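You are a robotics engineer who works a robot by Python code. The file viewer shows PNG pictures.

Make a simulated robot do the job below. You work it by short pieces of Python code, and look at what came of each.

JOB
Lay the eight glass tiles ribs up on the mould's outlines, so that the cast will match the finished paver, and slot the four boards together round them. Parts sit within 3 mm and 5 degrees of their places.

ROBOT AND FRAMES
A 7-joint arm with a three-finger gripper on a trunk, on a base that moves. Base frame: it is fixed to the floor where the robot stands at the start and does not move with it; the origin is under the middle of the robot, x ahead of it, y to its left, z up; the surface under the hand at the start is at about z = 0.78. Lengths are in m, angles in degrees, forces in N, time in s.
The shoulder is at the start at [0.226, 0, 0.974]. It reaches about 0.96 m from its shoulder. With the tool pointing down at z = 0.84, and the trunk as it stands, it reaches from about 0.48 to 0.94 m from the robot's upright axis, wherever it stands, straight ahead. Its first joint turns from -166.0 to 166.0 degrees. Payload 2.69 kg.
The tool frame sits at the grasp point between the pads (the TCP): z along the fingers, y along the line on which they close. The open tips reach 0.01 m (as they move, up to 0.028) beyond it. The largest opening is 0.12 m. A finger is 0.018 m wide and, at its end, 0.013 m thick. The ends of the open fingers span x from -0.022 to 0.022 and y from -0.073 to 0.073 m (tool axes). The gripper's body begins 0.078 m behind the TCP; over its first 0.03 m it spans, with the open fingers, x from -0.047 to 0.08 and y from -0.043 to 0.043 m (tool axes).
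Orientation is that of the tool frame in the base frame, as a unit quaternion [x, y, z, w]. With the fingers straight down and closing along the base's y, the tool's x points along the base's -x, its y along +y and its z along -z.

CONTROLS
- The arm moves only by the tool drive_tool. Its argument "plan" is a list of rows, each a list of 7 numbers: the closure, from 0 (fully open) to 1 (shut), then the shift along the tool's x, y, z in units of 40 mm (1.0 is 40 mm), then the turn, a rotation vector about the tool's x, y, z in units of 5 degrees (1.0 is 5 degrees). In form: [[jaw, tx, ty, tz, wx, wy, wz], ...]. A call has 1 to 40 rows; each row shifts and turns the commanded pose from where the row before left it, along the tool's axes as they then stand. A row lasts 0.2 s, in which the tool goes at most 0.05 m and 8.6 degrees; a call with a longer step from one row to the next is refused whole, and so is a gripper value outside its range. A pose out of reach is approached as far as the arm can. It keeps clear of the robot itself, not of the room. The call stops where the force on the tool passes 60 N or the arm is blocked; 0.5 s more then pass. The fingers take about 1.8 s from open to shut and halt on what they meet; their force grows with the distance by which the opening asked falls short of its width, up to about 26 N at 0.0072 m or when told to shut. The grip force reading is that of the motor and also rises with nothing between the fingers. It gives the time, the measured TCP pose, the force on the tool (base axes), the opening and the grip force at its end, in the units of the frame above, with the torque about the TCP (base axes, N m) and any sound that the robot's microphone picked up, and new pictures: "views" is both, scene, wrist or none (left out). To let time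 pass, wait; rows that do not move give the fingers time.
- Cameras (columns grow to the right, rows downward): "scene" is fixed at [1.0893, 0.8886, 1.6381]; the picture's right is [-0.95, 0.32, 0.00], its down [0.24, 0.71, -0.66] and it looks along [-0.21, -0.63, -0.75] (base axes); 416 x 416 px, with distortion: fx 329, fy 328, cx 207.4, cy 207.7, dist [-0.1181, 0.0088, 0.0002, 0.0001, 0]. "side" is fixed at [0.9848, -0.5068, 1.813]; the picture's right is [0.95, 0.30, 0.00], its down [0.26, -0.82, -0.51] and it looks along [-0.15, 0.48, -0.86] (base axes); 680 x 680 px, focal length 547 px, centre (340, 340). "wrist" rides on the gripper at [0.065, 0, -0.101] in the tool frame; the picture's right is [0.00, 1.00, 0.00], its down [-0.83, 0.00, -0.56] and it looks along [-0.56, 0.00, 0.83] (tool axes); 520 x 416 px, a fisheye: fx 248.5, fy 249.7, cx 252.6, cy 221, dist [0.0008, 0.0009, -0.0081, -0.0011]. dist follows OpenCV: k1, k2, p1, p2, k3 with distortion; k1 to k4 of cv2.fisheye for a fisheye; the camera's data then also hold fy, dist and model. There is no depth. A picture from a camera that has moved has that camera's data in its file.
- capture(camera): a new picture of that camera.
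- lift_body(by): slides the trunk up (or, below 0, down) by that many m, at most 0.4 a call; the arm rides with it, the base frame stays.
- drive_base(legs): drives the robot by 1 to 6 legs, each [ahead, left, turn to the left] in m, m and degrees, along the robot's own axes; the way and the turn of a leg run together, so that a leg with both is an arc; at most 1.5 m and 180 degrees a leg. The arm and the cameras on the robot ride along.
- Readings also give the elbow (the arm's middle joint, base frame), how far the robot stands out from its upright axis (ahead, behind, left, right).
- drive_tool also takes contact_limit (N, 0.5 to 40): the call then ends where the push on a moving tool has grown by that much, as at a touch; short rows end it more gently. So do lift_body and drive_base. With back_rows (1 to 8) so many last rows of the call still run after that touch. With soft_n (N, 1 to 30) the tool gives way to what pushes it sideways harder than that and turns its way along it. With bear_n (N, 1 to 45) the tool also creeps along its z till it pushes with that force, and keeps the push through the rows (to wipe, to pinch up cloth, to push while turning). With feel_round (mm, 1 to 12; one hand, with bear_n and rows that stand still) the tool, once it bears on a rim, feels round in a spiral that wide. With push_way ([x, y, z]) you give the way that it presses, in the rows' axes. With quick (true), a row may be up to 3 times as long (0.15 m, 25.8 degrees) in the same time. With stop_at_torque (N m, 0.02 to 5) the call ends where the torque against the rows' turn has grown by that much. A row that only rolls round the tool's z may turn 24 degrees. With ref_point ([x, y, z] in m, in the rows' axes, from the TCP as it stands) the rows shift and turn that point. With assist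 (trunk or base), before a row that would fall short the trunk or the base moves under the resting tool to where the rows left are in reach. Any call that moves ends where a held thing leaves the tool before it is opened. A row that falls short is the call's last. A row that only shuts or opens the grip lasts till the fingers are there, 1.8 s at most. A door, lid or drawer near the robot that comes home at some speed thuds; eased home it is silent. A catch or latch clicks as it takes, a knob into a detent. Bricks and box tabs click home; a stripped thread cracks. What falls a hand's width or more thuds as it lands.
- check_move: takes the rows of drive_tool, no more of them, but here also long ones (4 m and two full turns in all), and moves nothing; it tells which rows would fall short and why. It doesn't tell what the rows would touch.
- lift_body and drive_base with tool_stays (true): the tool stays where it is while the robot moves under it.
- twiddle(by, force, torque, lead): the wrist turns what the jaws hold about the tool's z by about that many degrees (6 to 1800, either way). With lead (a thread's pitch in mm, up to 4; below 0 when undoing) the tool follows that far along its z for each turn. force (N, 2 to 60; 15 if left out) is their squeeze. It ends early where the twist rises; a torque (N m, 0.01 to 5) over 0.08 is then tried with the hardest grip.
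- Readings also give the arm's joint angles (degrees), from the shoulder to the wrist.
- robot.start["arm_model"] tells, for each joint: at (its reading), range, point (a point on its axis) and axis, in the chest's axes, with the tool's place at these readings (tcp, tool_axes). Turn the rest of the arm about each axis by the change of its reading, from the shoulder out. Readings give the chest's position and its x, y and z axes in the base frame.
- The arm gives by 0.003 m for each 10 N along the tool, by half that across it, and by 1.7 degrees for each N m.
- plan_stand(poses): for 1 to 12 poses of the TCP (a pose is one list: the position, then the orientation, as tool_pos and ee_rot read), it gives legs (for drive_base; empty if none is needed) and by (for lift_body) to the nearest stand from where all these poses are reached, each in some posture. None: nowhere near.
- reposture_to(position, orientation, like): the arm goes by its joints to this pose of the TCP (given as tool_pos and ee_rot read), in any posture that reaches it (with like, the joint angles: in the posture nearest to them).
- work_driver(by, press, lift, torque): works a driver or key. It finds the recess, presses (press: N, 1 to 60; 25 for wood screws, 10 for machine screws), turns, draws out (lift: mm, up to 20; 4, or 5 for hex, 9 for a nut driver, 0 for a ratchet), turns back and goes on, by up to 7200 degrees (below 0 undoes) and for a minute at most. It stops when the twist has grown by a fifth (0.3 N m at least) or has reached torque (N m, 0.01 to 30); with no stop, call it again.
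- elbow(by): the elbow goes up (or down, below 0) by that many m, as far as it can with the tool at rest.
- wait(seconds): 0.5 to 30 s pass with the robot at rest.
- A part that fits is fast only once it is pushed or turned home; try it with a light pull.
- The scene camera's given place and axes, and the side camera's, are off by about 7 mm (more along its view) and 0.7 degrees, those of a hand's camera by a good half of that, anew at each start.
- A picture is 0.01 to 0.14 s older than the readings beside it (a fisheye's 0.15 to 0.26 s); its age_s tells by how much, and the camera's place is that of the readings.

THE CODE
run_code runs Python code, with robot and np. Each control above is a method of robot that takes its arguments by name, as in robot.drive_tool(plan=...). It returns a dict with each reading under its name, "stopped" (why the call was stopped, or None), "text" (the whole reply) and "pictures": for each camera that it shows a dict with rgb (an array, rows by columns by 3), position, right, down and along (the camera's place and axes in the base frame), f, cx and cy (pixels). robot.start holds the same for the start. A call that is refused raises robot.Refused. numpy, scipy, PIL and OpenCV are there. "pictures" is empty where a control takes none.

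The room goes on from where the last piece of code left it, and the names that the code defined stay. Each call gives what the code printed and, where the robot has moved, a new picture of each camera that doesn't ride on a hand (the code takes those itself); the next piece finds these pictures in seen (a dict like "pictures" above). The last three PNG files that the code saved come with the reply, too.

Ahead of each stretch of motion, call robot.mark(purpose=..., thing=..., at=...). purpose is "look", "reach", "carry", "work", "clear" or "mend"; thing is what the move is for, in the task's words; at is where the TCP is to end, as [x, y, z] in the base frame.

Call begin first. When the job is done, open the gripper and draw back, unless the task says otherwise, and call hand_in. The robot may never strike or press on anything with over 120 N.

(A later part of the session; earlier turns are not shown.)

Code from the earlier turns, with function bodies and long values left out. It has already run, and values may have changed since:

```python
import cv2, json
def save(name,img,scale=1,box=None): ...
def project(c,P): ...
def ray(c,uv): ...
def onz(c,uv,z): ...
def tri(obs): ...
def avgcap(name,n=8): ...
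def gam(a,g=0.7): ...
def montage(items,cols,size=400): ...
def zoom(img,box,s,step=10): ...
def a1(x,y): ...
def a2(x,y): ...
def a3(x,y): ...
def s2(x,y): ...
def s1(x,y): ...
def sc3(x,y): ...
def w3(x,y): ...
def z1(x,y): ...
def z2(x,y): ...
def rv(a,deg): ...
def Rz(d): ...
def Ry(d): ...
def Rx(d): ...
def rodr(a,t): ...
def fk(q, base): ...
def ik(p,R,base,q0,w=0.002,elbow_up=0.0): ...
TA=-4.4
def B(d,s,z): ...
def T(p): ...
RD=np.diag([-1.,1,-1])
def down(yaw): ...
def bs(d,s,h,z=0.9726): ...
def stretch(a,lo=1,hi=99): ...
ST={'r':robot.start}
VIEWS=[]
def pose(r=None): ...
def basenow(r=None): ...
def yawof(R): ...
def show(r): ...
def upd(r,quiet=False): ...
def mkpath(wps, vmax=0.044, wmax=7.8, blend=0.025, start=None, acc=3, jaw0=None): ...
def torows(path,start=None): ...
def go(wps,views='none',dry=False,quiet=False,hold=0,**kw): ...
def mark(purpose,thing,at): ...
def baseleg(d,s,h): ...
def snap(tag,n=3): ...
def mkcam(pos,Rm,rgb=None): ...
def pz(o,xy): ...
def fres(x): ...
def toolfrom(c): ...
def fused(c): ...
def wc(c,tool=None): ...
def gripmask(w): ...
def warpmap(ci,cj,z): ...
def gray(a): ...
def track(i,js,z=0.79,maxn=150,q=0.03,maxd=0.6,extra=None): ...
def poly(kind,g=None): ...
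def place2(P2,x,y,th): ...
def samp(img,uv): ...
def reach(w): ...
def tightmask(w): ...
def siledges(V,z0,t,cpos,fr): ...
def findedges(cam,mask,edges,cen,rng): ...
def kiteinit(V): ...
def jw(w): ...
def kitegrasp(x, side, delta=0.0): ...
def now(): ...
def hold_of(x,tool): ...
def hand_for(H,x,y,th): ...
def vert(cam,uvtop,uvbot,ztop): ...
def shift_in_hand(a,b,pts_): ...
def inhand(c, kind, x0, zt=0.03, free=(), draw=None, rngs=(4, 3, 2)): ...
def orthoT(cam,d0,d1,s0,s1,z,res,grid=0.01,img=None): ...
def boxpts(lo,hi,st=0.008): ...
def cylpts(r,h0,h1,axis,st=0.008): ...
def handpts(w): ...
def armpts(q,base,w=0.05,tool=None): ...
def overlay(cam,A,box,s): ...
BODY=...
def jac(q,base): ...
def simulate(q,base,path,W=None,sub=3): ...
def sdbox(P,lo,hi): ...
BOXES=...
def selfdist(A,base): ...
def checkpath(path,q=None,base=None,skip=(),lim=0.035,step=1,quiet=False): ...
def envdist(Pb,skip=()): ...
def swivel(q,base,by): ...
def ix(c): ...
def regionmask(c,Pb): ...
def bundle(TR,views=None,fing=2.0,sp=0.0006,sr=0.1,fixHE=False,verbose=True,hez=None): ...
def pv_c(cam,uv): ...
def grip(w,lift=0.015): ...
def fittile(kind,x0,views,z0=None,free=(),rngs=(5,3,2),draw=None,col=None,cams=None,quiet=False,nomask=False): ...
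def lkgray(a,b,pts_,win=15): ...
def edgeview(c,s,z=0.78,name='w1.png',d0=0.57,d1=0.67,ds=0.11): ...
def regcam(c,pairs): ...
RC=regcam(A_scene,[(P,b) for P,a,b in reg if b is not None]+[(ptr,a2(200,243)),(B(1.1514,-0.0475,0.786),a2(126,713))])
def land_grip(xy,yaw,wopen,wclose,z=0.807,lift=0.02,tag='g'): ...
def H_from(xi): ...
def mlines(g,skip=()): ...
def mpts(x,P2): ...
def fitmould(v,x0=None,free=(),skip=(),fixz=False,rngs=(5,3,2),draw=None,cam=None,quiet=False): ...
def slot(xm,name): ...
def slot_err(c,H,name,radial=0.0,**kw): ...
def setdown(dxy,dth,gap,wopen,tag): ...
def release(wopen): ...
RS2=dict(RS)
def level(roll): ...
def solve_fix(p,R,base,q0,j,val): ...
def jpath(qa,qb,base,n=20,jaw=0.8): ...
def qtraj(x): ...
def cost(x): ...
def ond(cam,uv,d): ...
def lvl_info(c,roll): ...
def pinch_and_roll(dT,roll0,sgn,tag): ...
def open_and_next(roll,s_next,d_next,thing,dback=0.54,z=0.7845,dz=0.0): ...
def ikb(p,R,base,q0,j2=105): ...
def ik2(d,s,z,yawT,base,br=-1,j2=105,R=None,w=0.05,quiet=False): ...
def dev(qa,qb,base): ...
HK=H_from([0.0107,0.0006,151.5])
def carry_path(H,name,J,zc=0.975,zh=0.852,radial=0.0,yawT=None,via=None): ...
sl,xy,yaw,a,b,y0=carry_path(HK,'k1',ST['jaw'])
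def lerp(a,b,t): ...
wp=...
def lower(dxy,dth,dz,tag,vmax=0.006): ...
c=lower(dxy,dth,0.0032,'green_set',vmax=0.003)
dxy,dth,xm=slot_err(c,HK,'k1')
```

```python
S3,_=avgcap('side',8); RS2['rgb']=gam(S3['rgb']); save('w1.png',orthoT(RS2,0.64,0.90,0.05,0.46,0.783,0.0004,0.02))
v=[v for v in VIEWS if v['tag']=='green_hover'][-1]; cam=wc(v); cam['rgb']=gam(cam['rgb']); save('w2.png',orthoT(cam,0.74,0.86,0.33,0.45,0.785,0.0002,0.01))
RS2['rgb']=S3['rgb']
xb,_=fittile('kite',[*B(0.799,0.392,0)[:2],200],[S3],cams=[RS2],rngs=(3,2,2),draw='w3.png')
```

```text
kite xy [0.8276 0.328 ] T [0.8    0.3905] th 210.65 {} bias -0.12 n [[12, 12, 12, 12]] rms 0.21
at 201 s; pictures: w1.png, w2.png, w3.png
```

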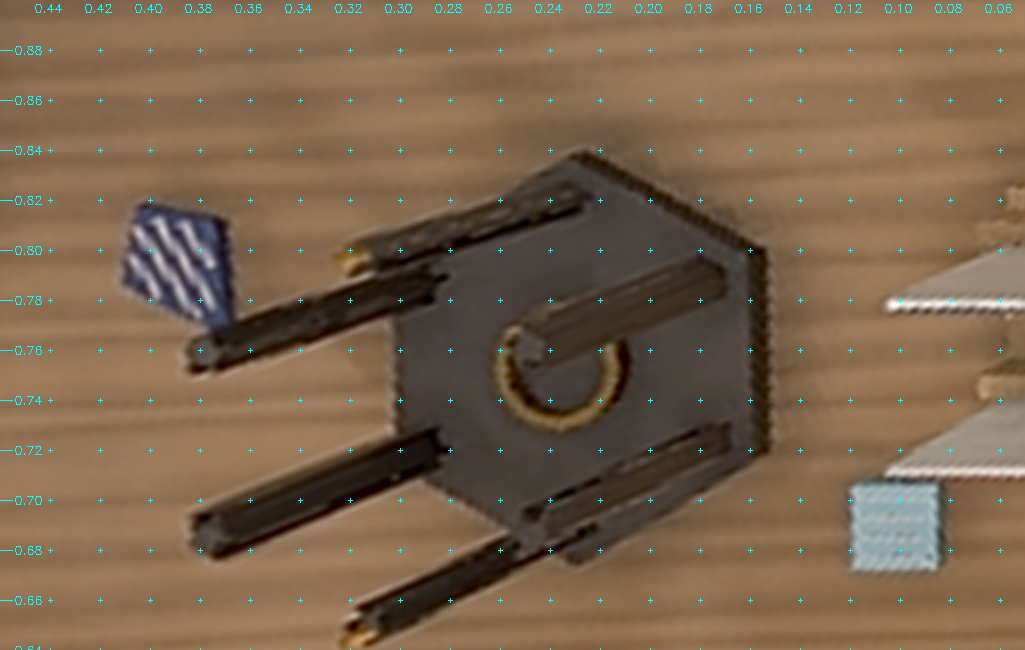

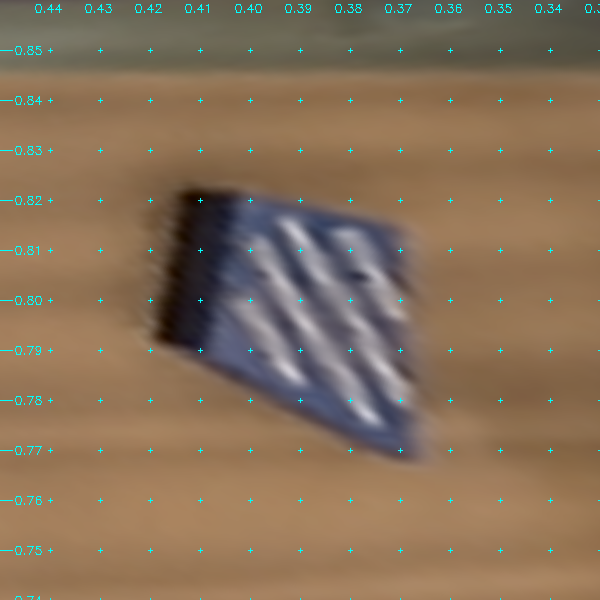

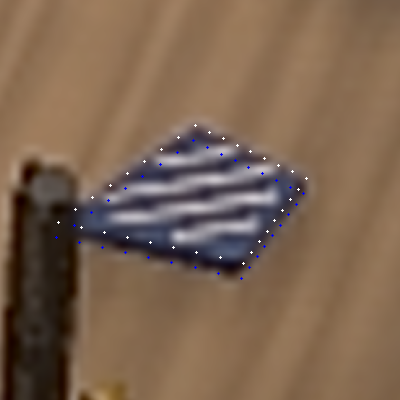

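```python
print(BODY.min(0),BODY.max(0),len(BODY))
for z0 in np.arange(-0.20,-0.06,0.01):
    m=(BODY[:,2]>=z0)&(BODY[:,2]<z0+0.01)
    if m.any(): print(round(z0,2),BODY[m].min(0)[:2],BODY[m].max(0)[:2])
RS2['rgb']=gam(S3['rgb']); save('w1.png',orthoT(RS2,0.64,0.90,-0.2,0.34,0.914,0.0005,0.02))
S4,_=avgcap('scene',8); RC['rgb']=gam(S4['rgb']); save('w2.png',orthoT(RC,0.64,0.90,-0.2,0.34,0.914,0.0005,0.02))
```

```text
[-0.047 -0.043 -0.2  ] [ 0.083  0.043 -0.078] 1156
-0.2 [-0.036 -0.036] [0.036 0.036]
-0.19 [-0.036 -0.036] [0.036 0.036]
-0.18 [-0.036 -0.036] [0.036 0.036]
-0.17 [-0.036 -0.036] [0.036 0.036]
-0.16 [-0.036 -0.036] [0.036 0.036]
-0.15 [-0.036 -0.036] [0.036 0.036]
-0.14 [-0.047 -0.043] [0.036 0.043]
-0.13 [-0.047 -0.043] [0.083 0.043]
-0.12 [-0.047 -0.043] [0.083 0.043]
-0.11 [-0.047 -0.043] [0.083 0.043]
-0.1 [-0.047 -0.043] [0.083 0.043]
-0.09 [-0.047 -0.043] [0.083 0.043]
-0.08 [-0.022 -0.043] [0.022 0.043]
at 201 s; pictures: w1.png, w2.png
```

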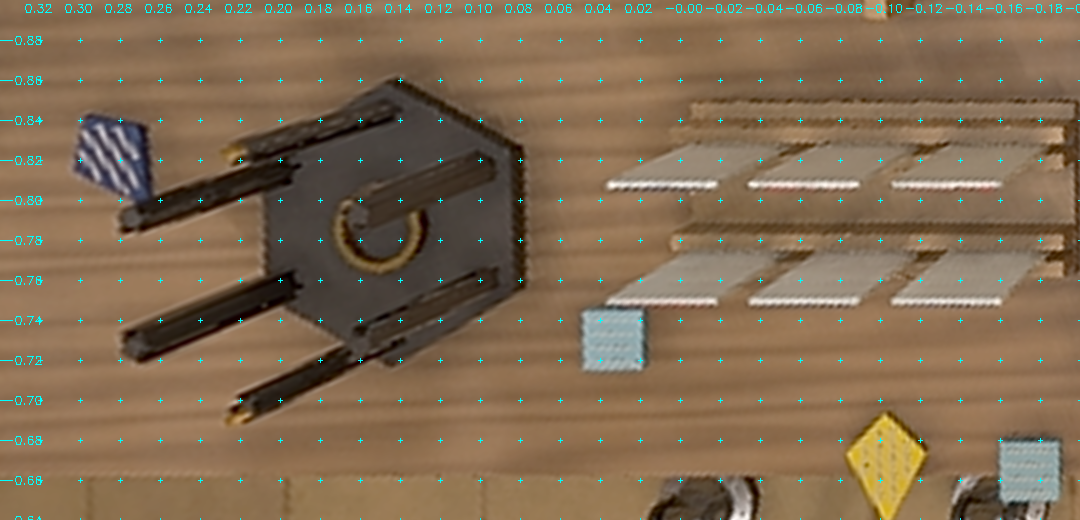

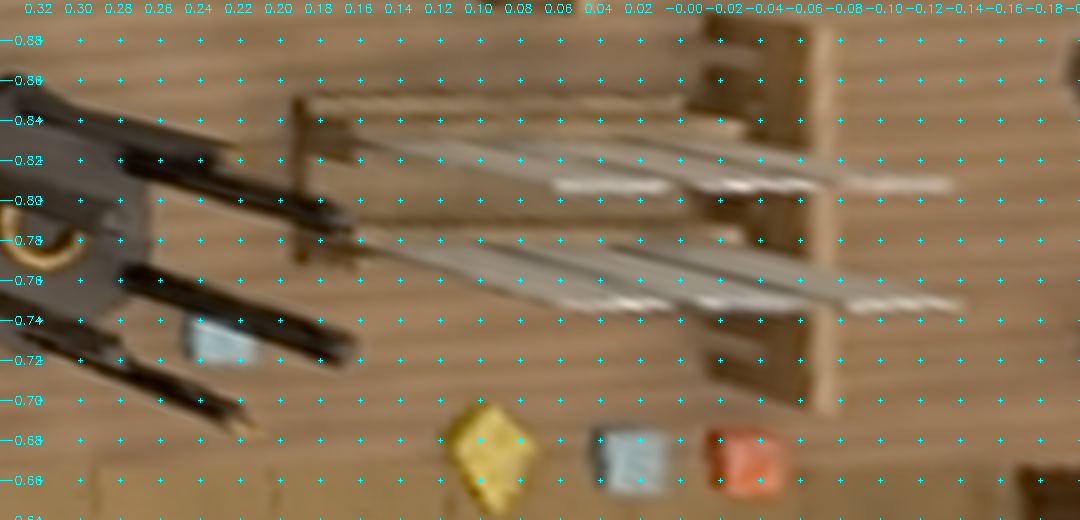

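```python
BOXES.pop('lantern'); 
for i,(d,s) in enumerate([(0.823,0.225),(0.79,0.282),(0.725,0.281),(0.691,0.225),(0.725,0.167),(0.791,0.167)]): BOXES['post%d'%i]=([d-0.009,s-0.009,0.78],[d+0.009,s+0.009,0.914])
BOXES['lbase']=([0.675,0.152,0.78],[0.84,0.30,0.797]); BOXES['panes']=([0.74,-0.153,0.78],[0.812,0.053,0.902]); BOXES['rack']=([0.724,-0.16,0.78],[0.83,0.066,0.805])
xy,yaw=kitegrasp(xb,-1); print(T([*xy,0]),yaw-TA)
b=basenow()
ik2(*T([*xy,0])[:2],0.808,yaw-TA,b)
for y in (0,90,180,-90): ik2(0.691,0.101,0.808,y,b)
Jo=jw(0.054); p,R=now(); y0=yawof(R); a=T(p); bb=T([*xy,0])
wp=[(p+[0,0,0.03],R,jw(0.048)),(B(*lerp(a,bb,0.4)[:2],0.905),down(lerp(y0,yaw,0.5)),Jo),(B(*lerp(a,bb,0.9)[:2],0.895),down(yaw),Jo),([*xy,0.85],down(yaw),Jo)]
path=mkpath(wp,vmax=0.044,wmax=8.3,acc=3,blend=0.012); qs,best=checkpath(path); print([T(x[0]).round(3).tolist() for x in path[:6]])
```

```text
[0.7951 0.3808 0.    ] 63.4925595088417
(np.float64(0.7951331493197479), np.float64(0.3808007384646787), 0.808, np.float64(63.4925595088417)) [ -75.  105.   96.  120. -100.  -77. -106.] c 0.000 elb [0.51 0.59 1.12] self 0.153 {'body-post1': 12, 'body-post2': 26}
(0.691, 0.101, 0.808, 0) [-38. 105.  93. 135. -98. -77. -95.] c 0.000 elb [0.69 0.45 1.12] self 0.217 {'body-panes': 26, 'body-post4': 14}
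(0.691, 0.101, 0.808, 90) [-38. 105.  93. 135. -98. -77. 175.] c 0.000 elb [0.69 0.45 1.12] self 0.217 {'body-panes': 27, 'body-post4': 10}
(0.691, 0.101, 0.808, 180) [-38. 105.  93. 135. -98. -77.  85.] c 0.000 elb [0.69 0.45 1.12] self 0.217 {'body-panes': 27, 'body-post4': 14, 'body-post5': 42}
(0.691, 0.101, 0.808, -90) [-38. 105.  93. 135. -98. -77.  -5.] c 0.000 elb [0.69 0.45 1.12] self 0.217 {'body-panes': 27, 'body-post3': 32, 'body-post4': 9}
19 rows q [ -76.  100.   87.  120. -100.  -88. -107.] elb [0.509 0.602 1.091] err 0.0000 margin [85. 22. 60. 27. 60. 17. 65.] self 0.157 {'fing-mould': (15, 0), 'body-post1': (27, 18)}
[[0.883, 0.641, 0.849], [0.881, 0.637, 0.866], [0.877, 0.623, 0.872], [0.872, 0.609, 0.877], [0.867, 0.596, 0.882], [0.863, 0.582, 0.888]]
at 201 s; pictures: none, as the robot has not moved
```

```python
m=BODY[:,0]>0.048; print('camera part',BODY[m].min(0),BODY[m].max(0))
def letgo(w,thing,dz=0.0):
    p,R=pose(); mark('clear',thing,p+[0,0,0.03]); Jo=jw(w); J=ST['jaw']; rows=[]
    if dz: rows=[[J,0,0,dz/0.04,0,0,0]]
    rows+=[[Jo,0,0,0,0,0,0]]*2; ST['jaw']=Jo
    return upd(robot.drive_tool(plan=rows),True)
r=letgo(0.048,'green kite tile',0.0005); print(r['gripper_width'],r.get('mean force'))
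c=snap('green_released'); save('w1.png',zoom(gam(c['rgb']),(150,90,370,290),4))
p,R=now()
wp=[(p+[0,0,0.03],R,jw(0.048))]+wp[1:]
mark('reach','blue kite tile',[*xy,0.808])
r=go(wp,start=(p,R),vmax=0.044,wmax=8.3,acc=3,blend=0.012,hold=2)
c=snap('blue_hover'); save('w2.png',gam(c['rgb']),2)
xb,_=fittile('kite',xb,[c],draw='w3.png',rngs=(6,3,2)); xy,yaw=kitegrasp(xb,-1); print(T([*xy,0]),yaw-TA,T(fused(c)[0]))
```

```text
camera part [ 0.0525 -0.016  -0.125 ] [ 0.083  0.016 -0.088]
0.0478 [0.31, 0.13, 1.65]
t=206.2 stop: None | p [0.8212 0.3182 0.8476] T [0.7944 0.3803 0.8476] yaw 59.1 zax [-0.005 -0.003 -1.   ] | F [0.3, -0.2, -0.4] w 0.0542 gf 0.2 | q [-75.9, 100.4, 87.4, 119.5, -100.6, -87.3, -106.7] elbT [0.511 0.599 1.095] chz 1.0284
   >> mean force: [0.03, -0.3, -0.33]
   >> joints allow a turn about the tool's z of: [280.0, -70.0]
   err mm [-0.8 -0.5 -2.4] deg [-0.17  0.3  -0.01]
kite xy [0.8287 0.3318] T [0.8008 0.3944] th 208.97 {} bias 0.17 n [[12, 12, 12, 12]] rms 0.15
[0.7957 0.3849 0.    ] 61.81744393059969 [0.7949 0.3802 0.8482]
at 206 s; pictures: scene, side, w1.png, w2.png, w3.png
```

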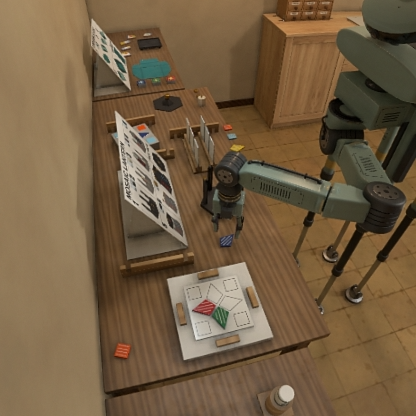

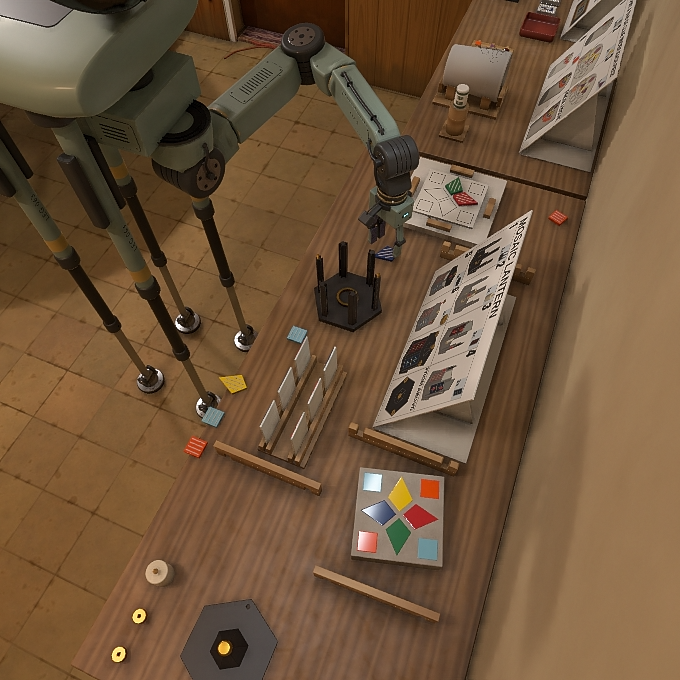

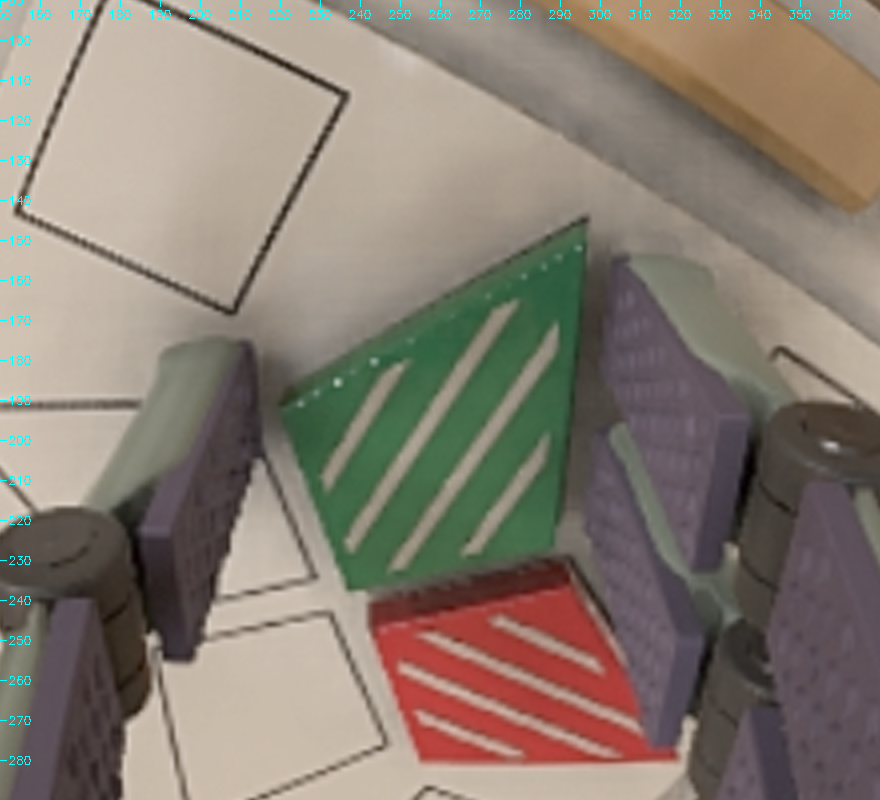

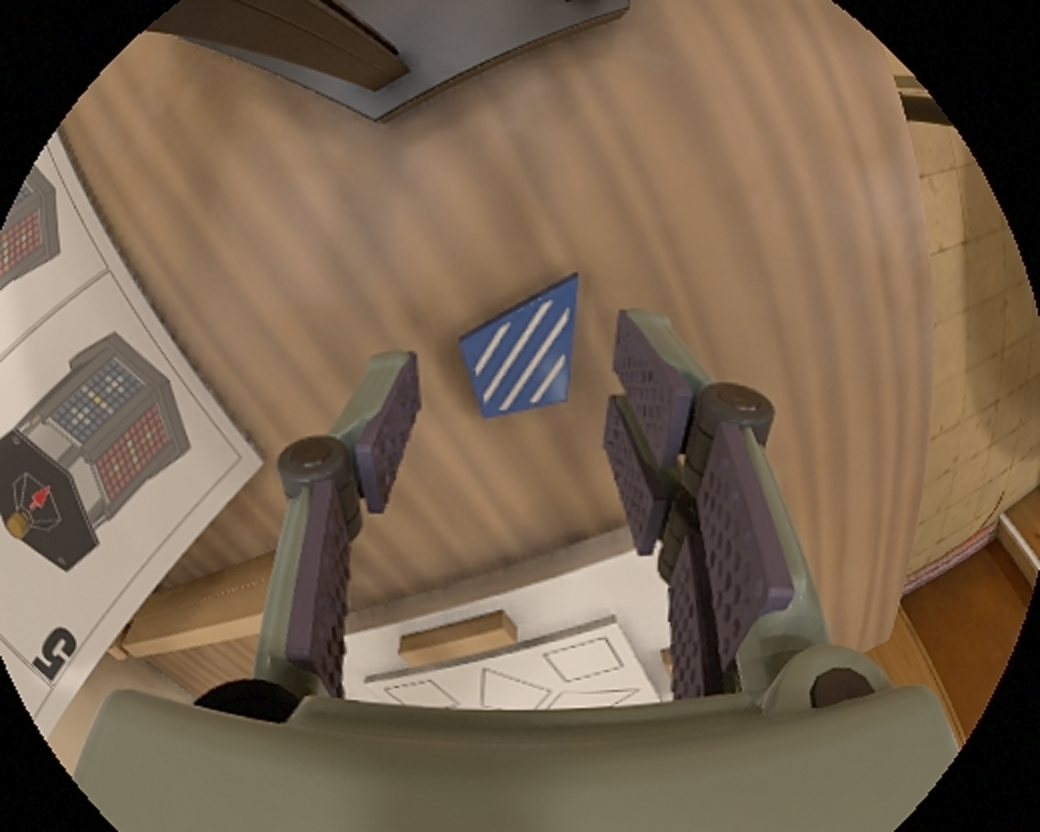

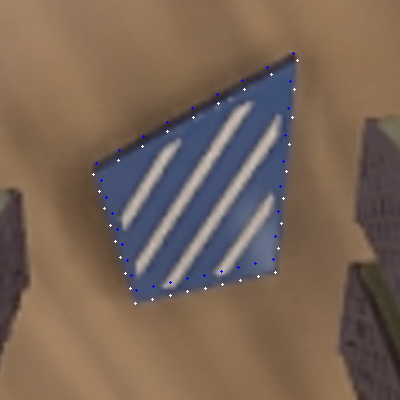

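```python
cam=wc(c); cam['rgb']=gam(cam['rgb']); save('w3.png',orthoT(cam,0.70,0.86,0.26,0.42,0.792,0.0003,0.01))
for uv in [(203.5,35.5),(188,44)]: print(T(onz(wc(c),np.array([uv]),0.792)[0]))
ik2(*T([*xy,0])[:2],0.808,yaw-TA,basenow())
```

```text
[0.7839 0.287  0.792 ]
[0.7945 0.2869 0.792 ]
(np.float64(0.7956767187579042), np.float64(0.3848776586284703), 0.808, np.float64(61.81744393059969)) [ -76.  105.   96.  120. -100.  -77. -104.] c 0.000 elb [0.51 0.6  1.12] self 0.152 {'body-post1': 17, 'body-post2': 30}
at 206 s; pictures: w3.png
```

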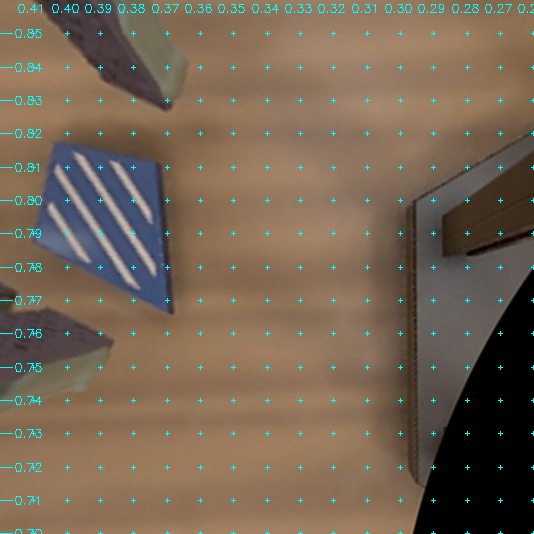

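```python
r,c=land_grip(xy,yaw,0.049,0.0372,z=0.8075,lift=0.02,tag='blue')
xi,_=inhand(c,'kite',[0.0107,0,151.5],zt=0.0245)
g=[v for v in VIEWS if v['tag']=='green3_lift'][-1]
save('w1.png',np.hstack([zoom(gam(v['rgb']),(205,135,315,245),5) for v in (g,c)]))
```

```text
t=207.7 stop: None | p [0.8243 0.3231 0.8095] T [0.7971 0.3854 0.8095] yaw 57.7 zax [-0.004 -0.    -1.   ] | F [-0.8, 0.3, -0.2] w 0.0491 gf 0.0 | q [-75.9, 97.5, 92.2, 119.6, -95.7, -84.5, -105.1] elbT [0.511 0.606 1.076] chz 1.0316
   >> mean force: [0.02, 0.05, 0.02]
   >> joints allow a turn about the tool's z of: [270.0, -70.0]
   err mm [1.4 0.4 2. ] deg [-0.01  0.26  0.32]
t=209.6 stop: None | p [0.8237 0.3235 0.8271] T [0.7965 0.3857 0.8271] yaw 57.7 zax [ 0.003 -0.005 -1.   ] | F [-0.3, 0.5, -0.5] w 0.0404 gf 9.7 | q [-76.3, 98.4, 89.7, 119.6, -97.5, -85.8, -104.9] elbT [0.507 0.602 1.081] chz 1.0317
   >> joints allow a turn about the tool's z of: [270.0, -70.0]
kite xy [0.0105 0.0005] T [0.0104 0.0013] th 151.08 {} bias 0.30 n [[12, 8, 12, 0]] rms 0.26
at 210 s; pictures: scene, side, w1.png
```

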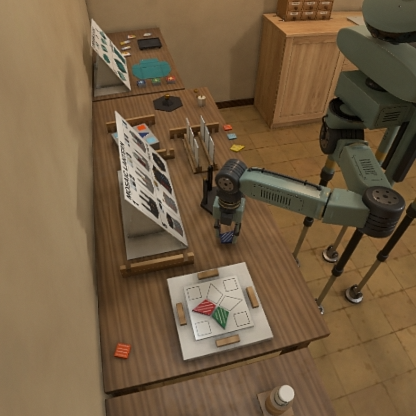

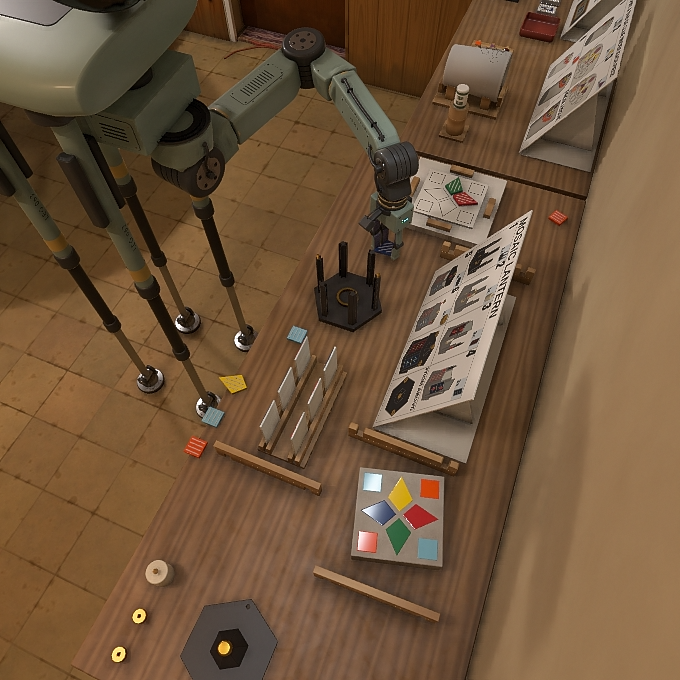

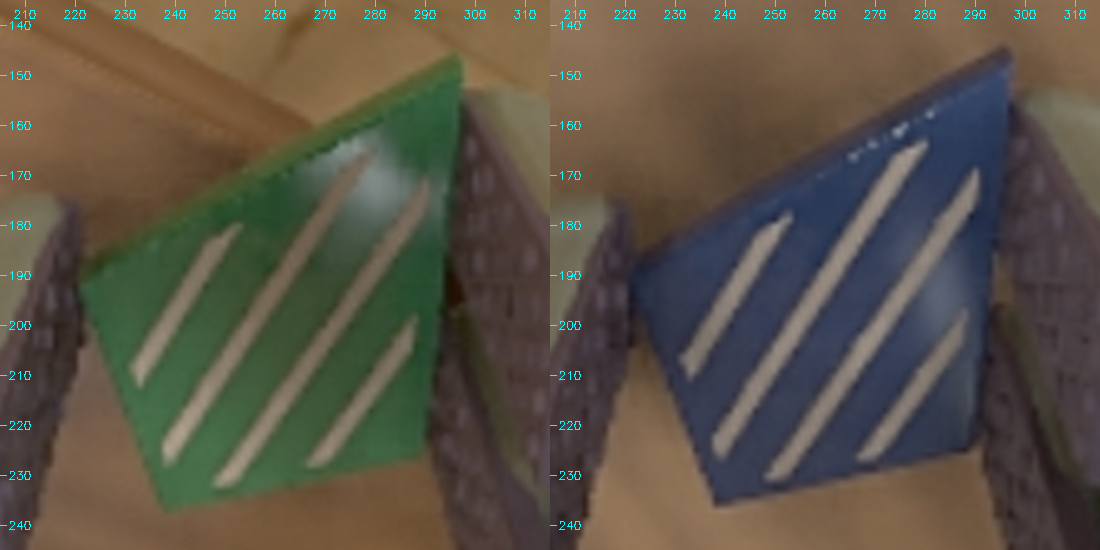

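```python
HB=H_from([0.0103,0.0006,151.5]); J=ST['jaw']
sl,xy,yaw,a,b,y0=carry_path(HB,'k2',J); yaw=(yaw-y0+180)%360-180+y0; print(a,b,y0,yaw)
wp=[(B(*lerp(a,b,t)[:2],z),down(lerp(y0,yaw,u)),J) for t,z,u in ((0.08,0.86,0.0),(0.5,0.88,0.55),(0.95,0.868,1.0),(1,0.848,1))]
path=mkpath(wp,vmax=0.036,acc=4,blend=0.015); qs,best=checkpath(path)
mark('carry','blue kite tile',[*xy,0.834])
r=go(wp,start=now(),vmax=0.036,acc=4,blend=0.015,hold=2)
c=snap('blue_mhover'); save('w1.png',zoom(gam(c['rgb']),(150,90,370,290),4))
dxy,dth,xm=slot_err(c,HB,'k2'); inhand(c,'kite',[0.0107,0,151.5],zt=0.0245)
```

```text
[0.7976 0.3857 0.8279] [0.8506 0.5986 0.    ] 57.777655701962736 23.820636046592107
11 rows q [-80.  95.  88.  88. -95. -92. -36.] elb [0.489 0.612 1.067] err 0.0000 margin [83. 24. 58. 28. 63. 22. 68.] self 0.164 {'body-post1': (21, 0), 'fing-mould': (14, 10)}
t=212.3 stop: None | p [0.8924 0.5309 0.849 ] T [0.849  0.5978 0.849 ] yaw 23.7 zax [-0.002  0.008 -1.   ] | F [0.1, -0.8, 0.4] w 0.0404 gf 10.1 | q [-79.5, 96.6, 88.3, 87.8, -96.0, -92.1, -36.2] elbT [0.49  0.614 1.067] chz 1.0259
   >> mean force: [-0.01, -0.14, -0.84]
   >> joints allow a turn about the tool's z of: [200.0, -140.0]
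   err mm [-1.7 -0.6  1. ] deg [ 0.45  0.09 -0.17]
mould T [0.8882 0.606  0.8065] th -4.66 tilt [0.18 0.06] n 94 rms 0.12 {}
to go mm [1.71 2.83] deg 0.18 gap mm 15.4
kite xy [0.011  0.0006] T [0.0109 0.0015] th 150.48 {} bias 0.11 n [[12, 8, 12, 0]] rms 0.18
at 212 s; pictures: scene, side, w1.png
```

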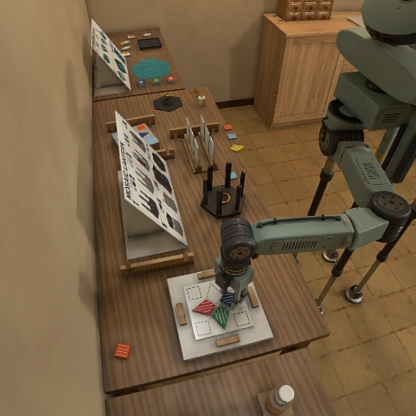

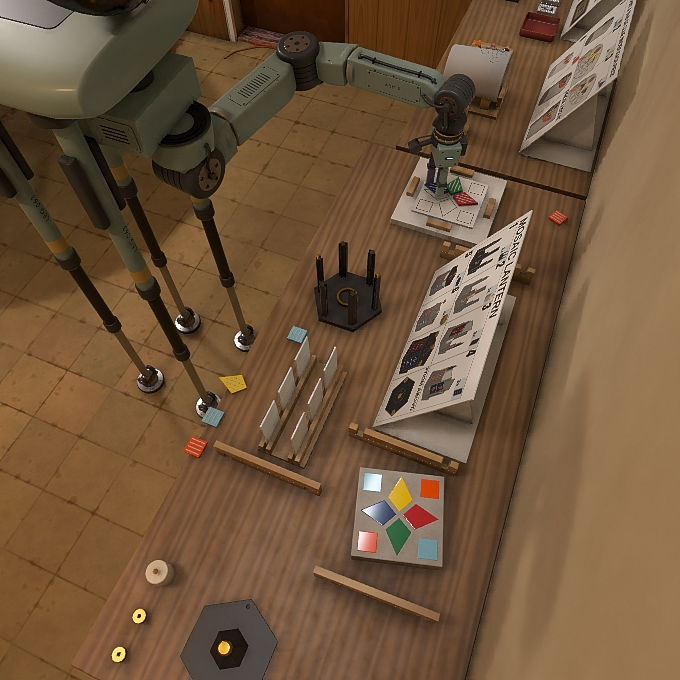

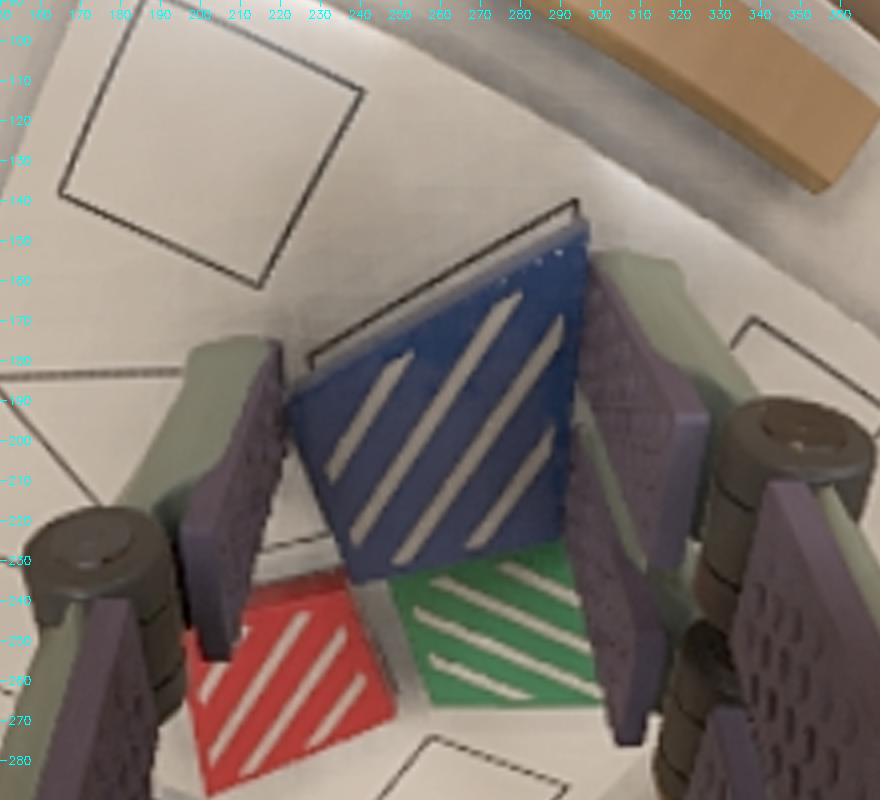

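```python
c=lower(dxy,dth,0.012,'blue_low')
dxy,dth,xm=slot_err(c,HB,'k2'); save('w1.png',zoom(gam(c['rgb']),(150,90,370,290),4))
```

```text
t=213.6 stop: None | p [0.8967 0.5333 0.8381] T [0.8531 0.6005 0.8381] yaw 23.7 zax [ 0.004 -0.001 -1.   ] | F [0.4, 0.1, -0.2] w 0.0404 gf 9.6 | q [-79.4, 95.2, 88.7, 87.1, -95.3, -91.3, -35.6] elbT [0.489 0.614 1.06 ] chz 1.0259
   >> mean force: [-0.22, 0.49, -0.53]
   >> joints allow a turn about the tool's z of: [200.0, -140.0]
   err mm [ 2.1 -0.1  0.1] deg [-0.06 -0.25 -0.19]
mould T [0.8902 0.6053 0.8061] th -4.71 tilt [0.18 0.01] n 101 rms 0.14 {}
to go mm [-0.54  0.34] deg 0.16 gap mm 3.9
at 214 s; pictures: scene, side, w1.png
```

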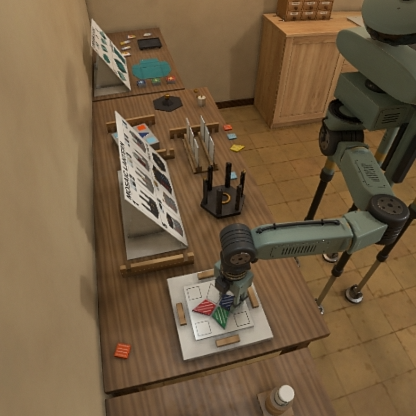

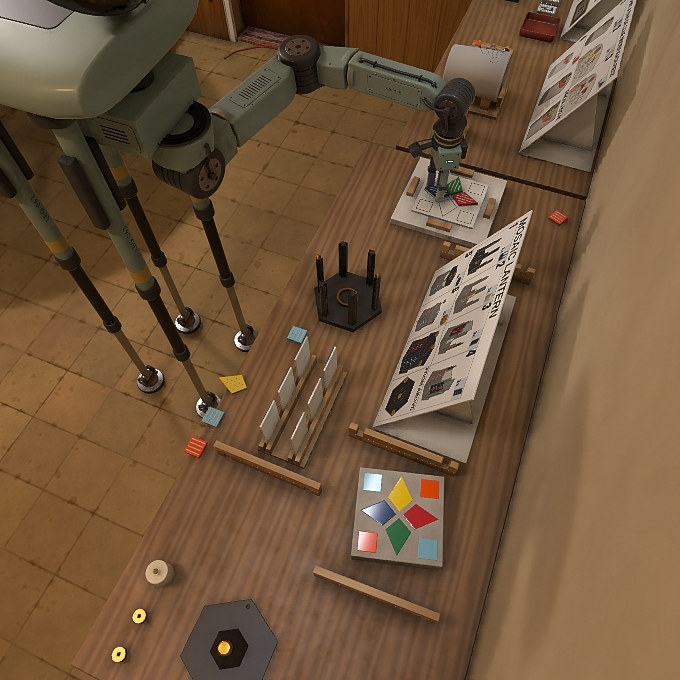

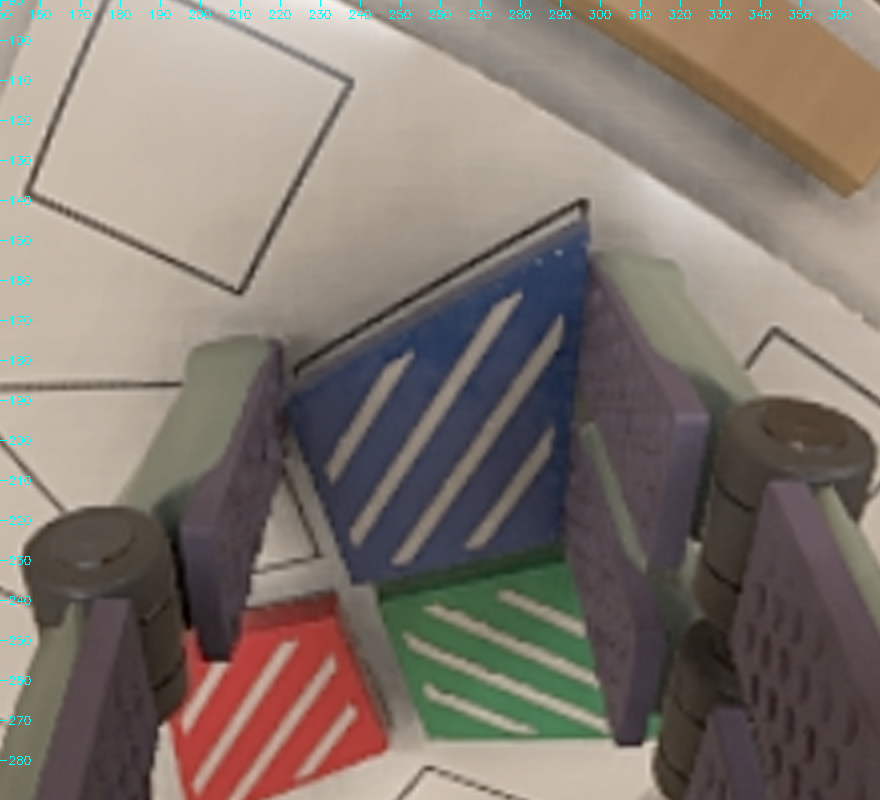

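```python
def touch(dxy,dz,tag):
    p,R=now(); J=ST['jaw']
    r=go([(p+np.r_[dxy,-dz*0.6],R,J),(p+np.r_[dxy,-dz],R,J)],start=(p,R),vmax=0.003,acc=1,blend=0,hold=2)
    return snap(tag)
c=touch(dxy*0.5,0.0034,'blue_set')
dxy,dth,xm=slot_err(c,HB,'k2'); save('w1.png',zoom(gam(c['rgb']),(150,90,370,290),4))
```

```text
t=214.5 stop: None | p [0.8968 0.533  0.8348] T [0.8533 0.6002 0.8348] yaw 23.7 zax [ 0.004 -0.001 -1.   ] | F [-0.3, -0.5, 1.6] w 0.0404 gf 9.5 | q [-79.3, 95.0, 88.9, 87.1, -95.0, -91.2, -35.6] elbT [0.494 0.614 1.058] chz 1.0259
   >> mean force: [-0.16, 0.48, 1.89]
   >> joints allow a turn about the tool's z of: [200.0, -140.0]
   err mm [0.1 0.3 0.2] deg [ 0.01 -0.03  0.02]
mould T [0.8894 0.6056 0.8061] th -4.72 tilt [0.17 0.05] n 95 rms 0.13 {}
to go mm [-0.58  0.16] deg 0.14 gap mm 0.9
at 215 s; pictures: scene, side, w1.png
```

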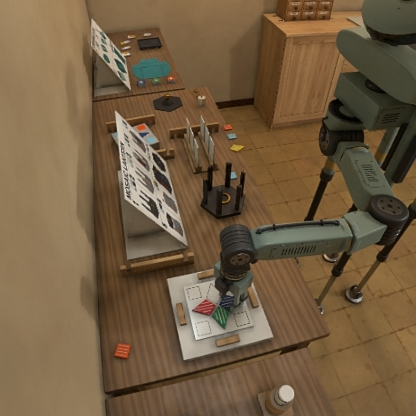

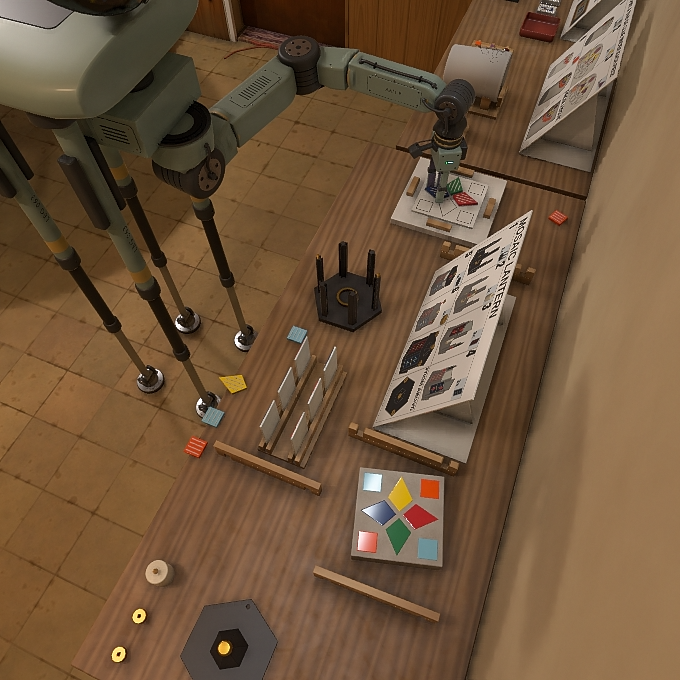

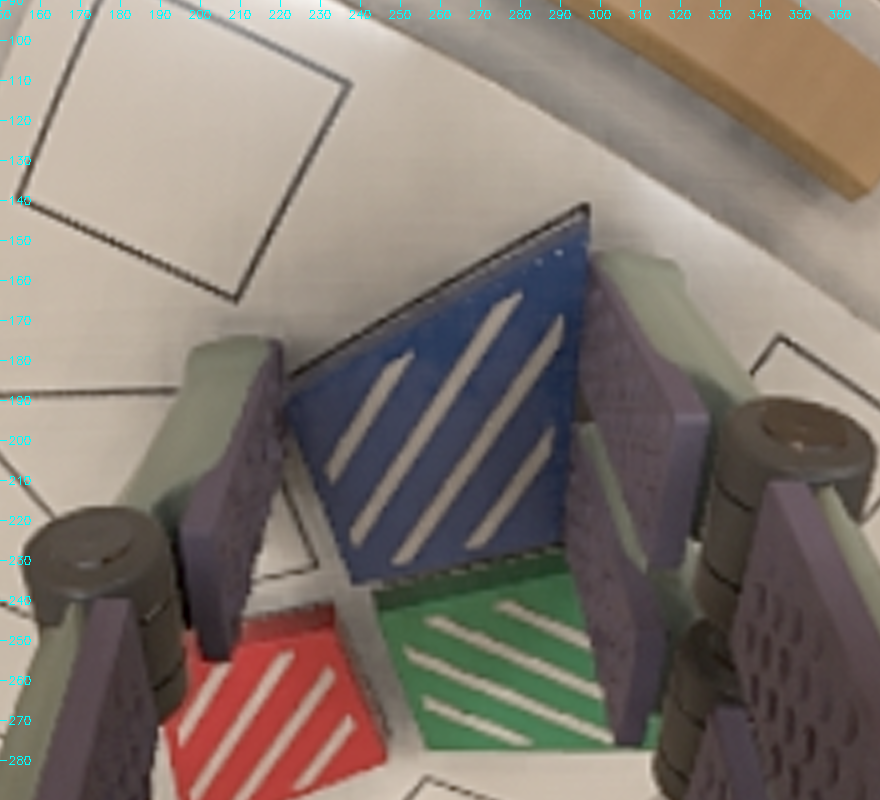

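```python
c=snap('blue_set',10)
g=[v for v in VIEWS if v['tag']=='green_released'][-1]
def enh(im): 
    return np.clip(255*(im/255.)**0.6,0,255).astype(np.uint8)
ims=[]
for v in (c,g):
    cam=wc(v,(np.zeros(3),RD)); im=zoom(enh(v['rgb']),(180,165,240,265),9,10); w=v['w']
    for z in (-0.028,):
        for x in (-0.009,0,0.009):
            q=(project(cam,np.array([[x,-w/2,z]]))[0]-[180,165])*9; cv2.circle(im,(int(q[0]),int(q[1])),3,(255,0,0),-1)
    ims.append(im)
save('w1.png',np.hstack(ims))
```

```text
at 215 s; pictures: w1.png
```

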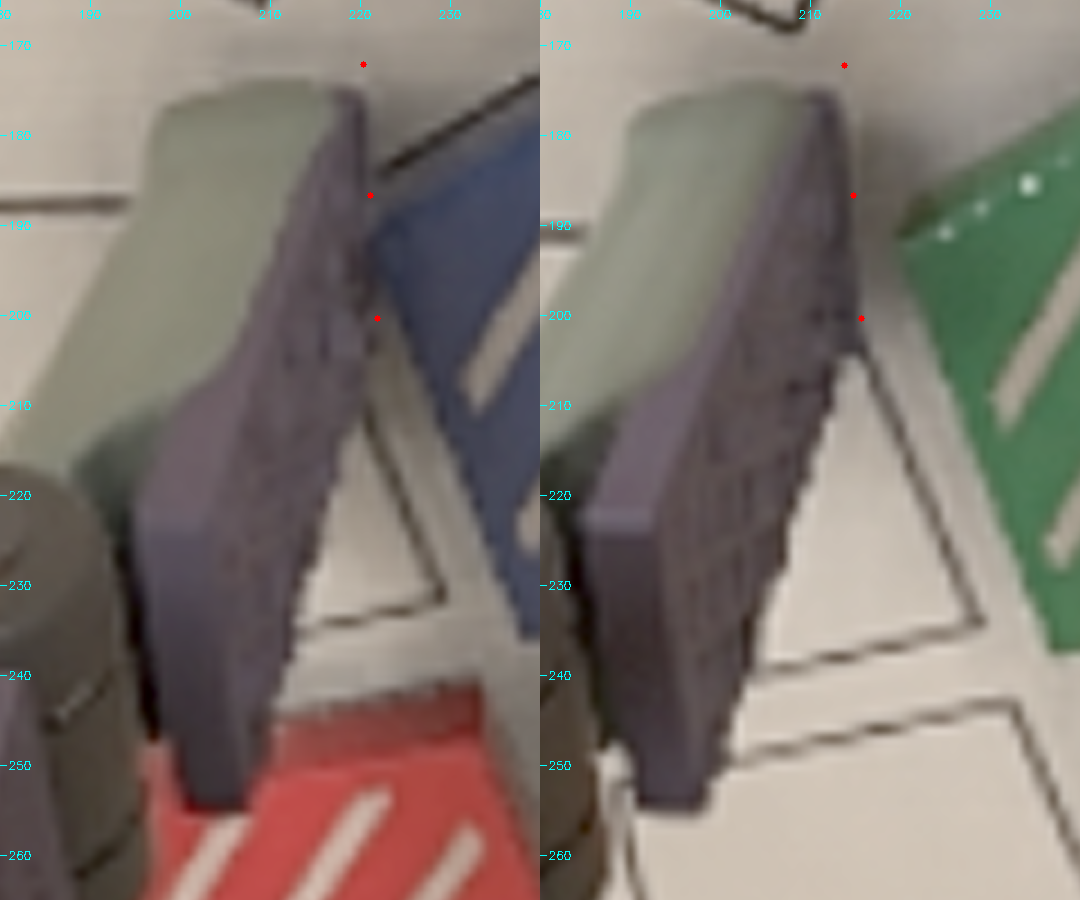

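```python
xy0=[*B(0.622,-0.053,0)[:2],180+TA]
v=[v for v in VIEWS if v['tag']=='green2_far'][-1]
S3,_=avgcap('side',6); RS2['rgb']=S3['rgb']
xyel,_=fittile('kite',xy0,[S3],cams=[RS2],rngs=(3,2,2))
xy,yaw=kitegrasp(xyel,-1,0.0074); Jo=jw(0.054)
def retpath(xy,yaw,Jo,J0,zs=((0.0,None,0.0),(0.12,0.92,0.1),(0.33,0.98,0.35),(0.62,0.98,0.7),(0.9,0.93,1.0),(1,0.88,1),(1,0.845,1))):
    p,R=now(); y0=yawof(R); a=T(p); b=T([*xy,0])
    return [((p+[0,0,0.03],R,J0) if z is None else (B(*lerp(a,b,t)[:2],z),down(lerp(y0,yaw,u)),Jo)) for t,z,u in zs]
wp=retpath(xy,yaw,Jo,jw(0.048)); path=mkpath(wp,vmax=0.046,acc=3,blend=0.015); qs,best=checkpath(path); print(robot.check_move(plan=torows(path))['text']); print([T(x[0]).round(3).tolist() for x in path[:4]])
```

```text
kite xy [ 0.6194 -0.1029] T [ 0.6254 -0.0551] th 176.56 {} bias 1.31 n [[12, 12, 12, 12]] rms 0.13
20 rows q [  -6.  120.   97.  124. -112.  -68. -142.] elb [0.709 0.262 1.2  ] err 0.0000 margin [82.  1. 50. 16. 37. 17. 30.] self 0.109 {'fing-mould': (15, 0)}
every row is in reach
[[0.853, 0.599, 0.849], [0.848, 0.587, 0.873], [0.835, 0.552, 0.898], [0.822, 0.515, 0.922]]
at 215 s; pictures: scene, side
```

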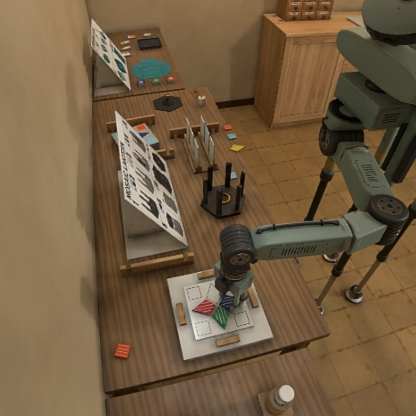

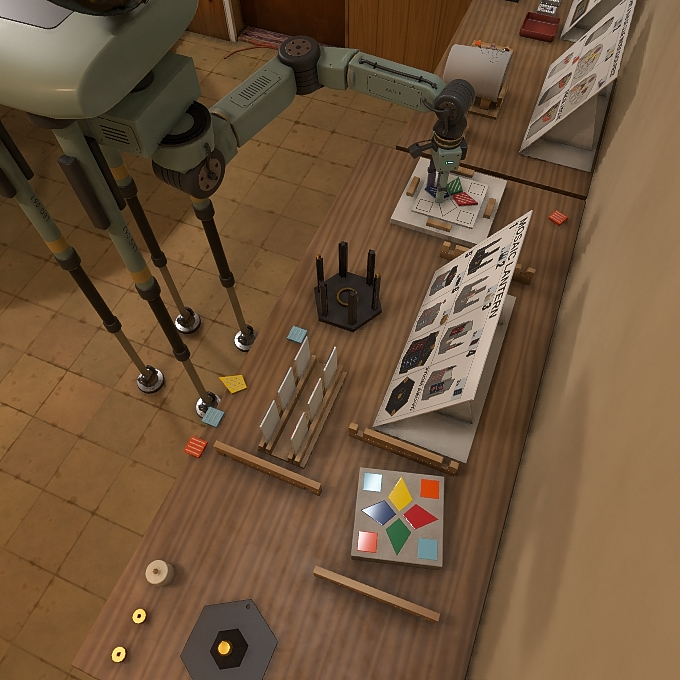

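```python
r=letgo(0.048,'blue kite tile'); print(r['gripper_width'],r.get('mean force'))
c=snap('blue_released'); save('w1.png',zoom(gam(c['rgb']),(150,90,370,290),4))
xyel=np.r_[B(0.622,-0.053,0)[:2],176.2]; xy,yaw=kitegrasp(xyel,-1,0.0074)
wp=retpath(xy,yaw,Jo,jw(0.048))
mark('reach','yellow kite tile',[*xy,0.808])
r=go(wp,start=now(),vmax=0.046,acc=3,blend=0.015,hold=2)
c=snap('yel2_hover'); save('w2.png',gam(c['rgb']),2)
xyel,_=fittile('kite',xyel,[c],draw='w3.png',rngs=(6,3,2)); xy,yaw=kitegrasp(xyel,-1,0.0074); print(T([*xy,0]),yaw-TA,T(fused(c)[0]))
```

```text
0.0477 [-0.07, 0.01, 1.18]
t=219.8 stop: None | p [ 0.5994 -0.1108  0.8476] T [ 0.6061 -0.0645  0.8476] yaw 24.8 zax [-0.001 -0.004 -1.   ] | F [-0.1, 0.4, 1.0] w 0.054 gf 0.1 | q [-6.0, 103.4, 88.6, 124.8, -101.8, -83.3, -147.2] elbT [0.744 0.27  1.118] chz 1.0315
   >> mean force: [0.25, -0.22, -1.03]
   >> joints allow a turn about the tool's z of: [320.0, -30.0]
   err mm [-0.1 -2.6  2.6] deg [-0.25  0.06  0.17]
kite xy [ 0.6181 -0.1004] T [ 0.624  -0.0527] th 176.66 {} bias 1.82 n [[12, 12, 12, 12]] rms 0.35
[ 0.6081 -0.0617  0.    ] 29.509582825570455 [ 0.6059 -0.064   0.8469]
at 220 s; pictures: scene, side, w1.png, w2.png, w3.png
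```

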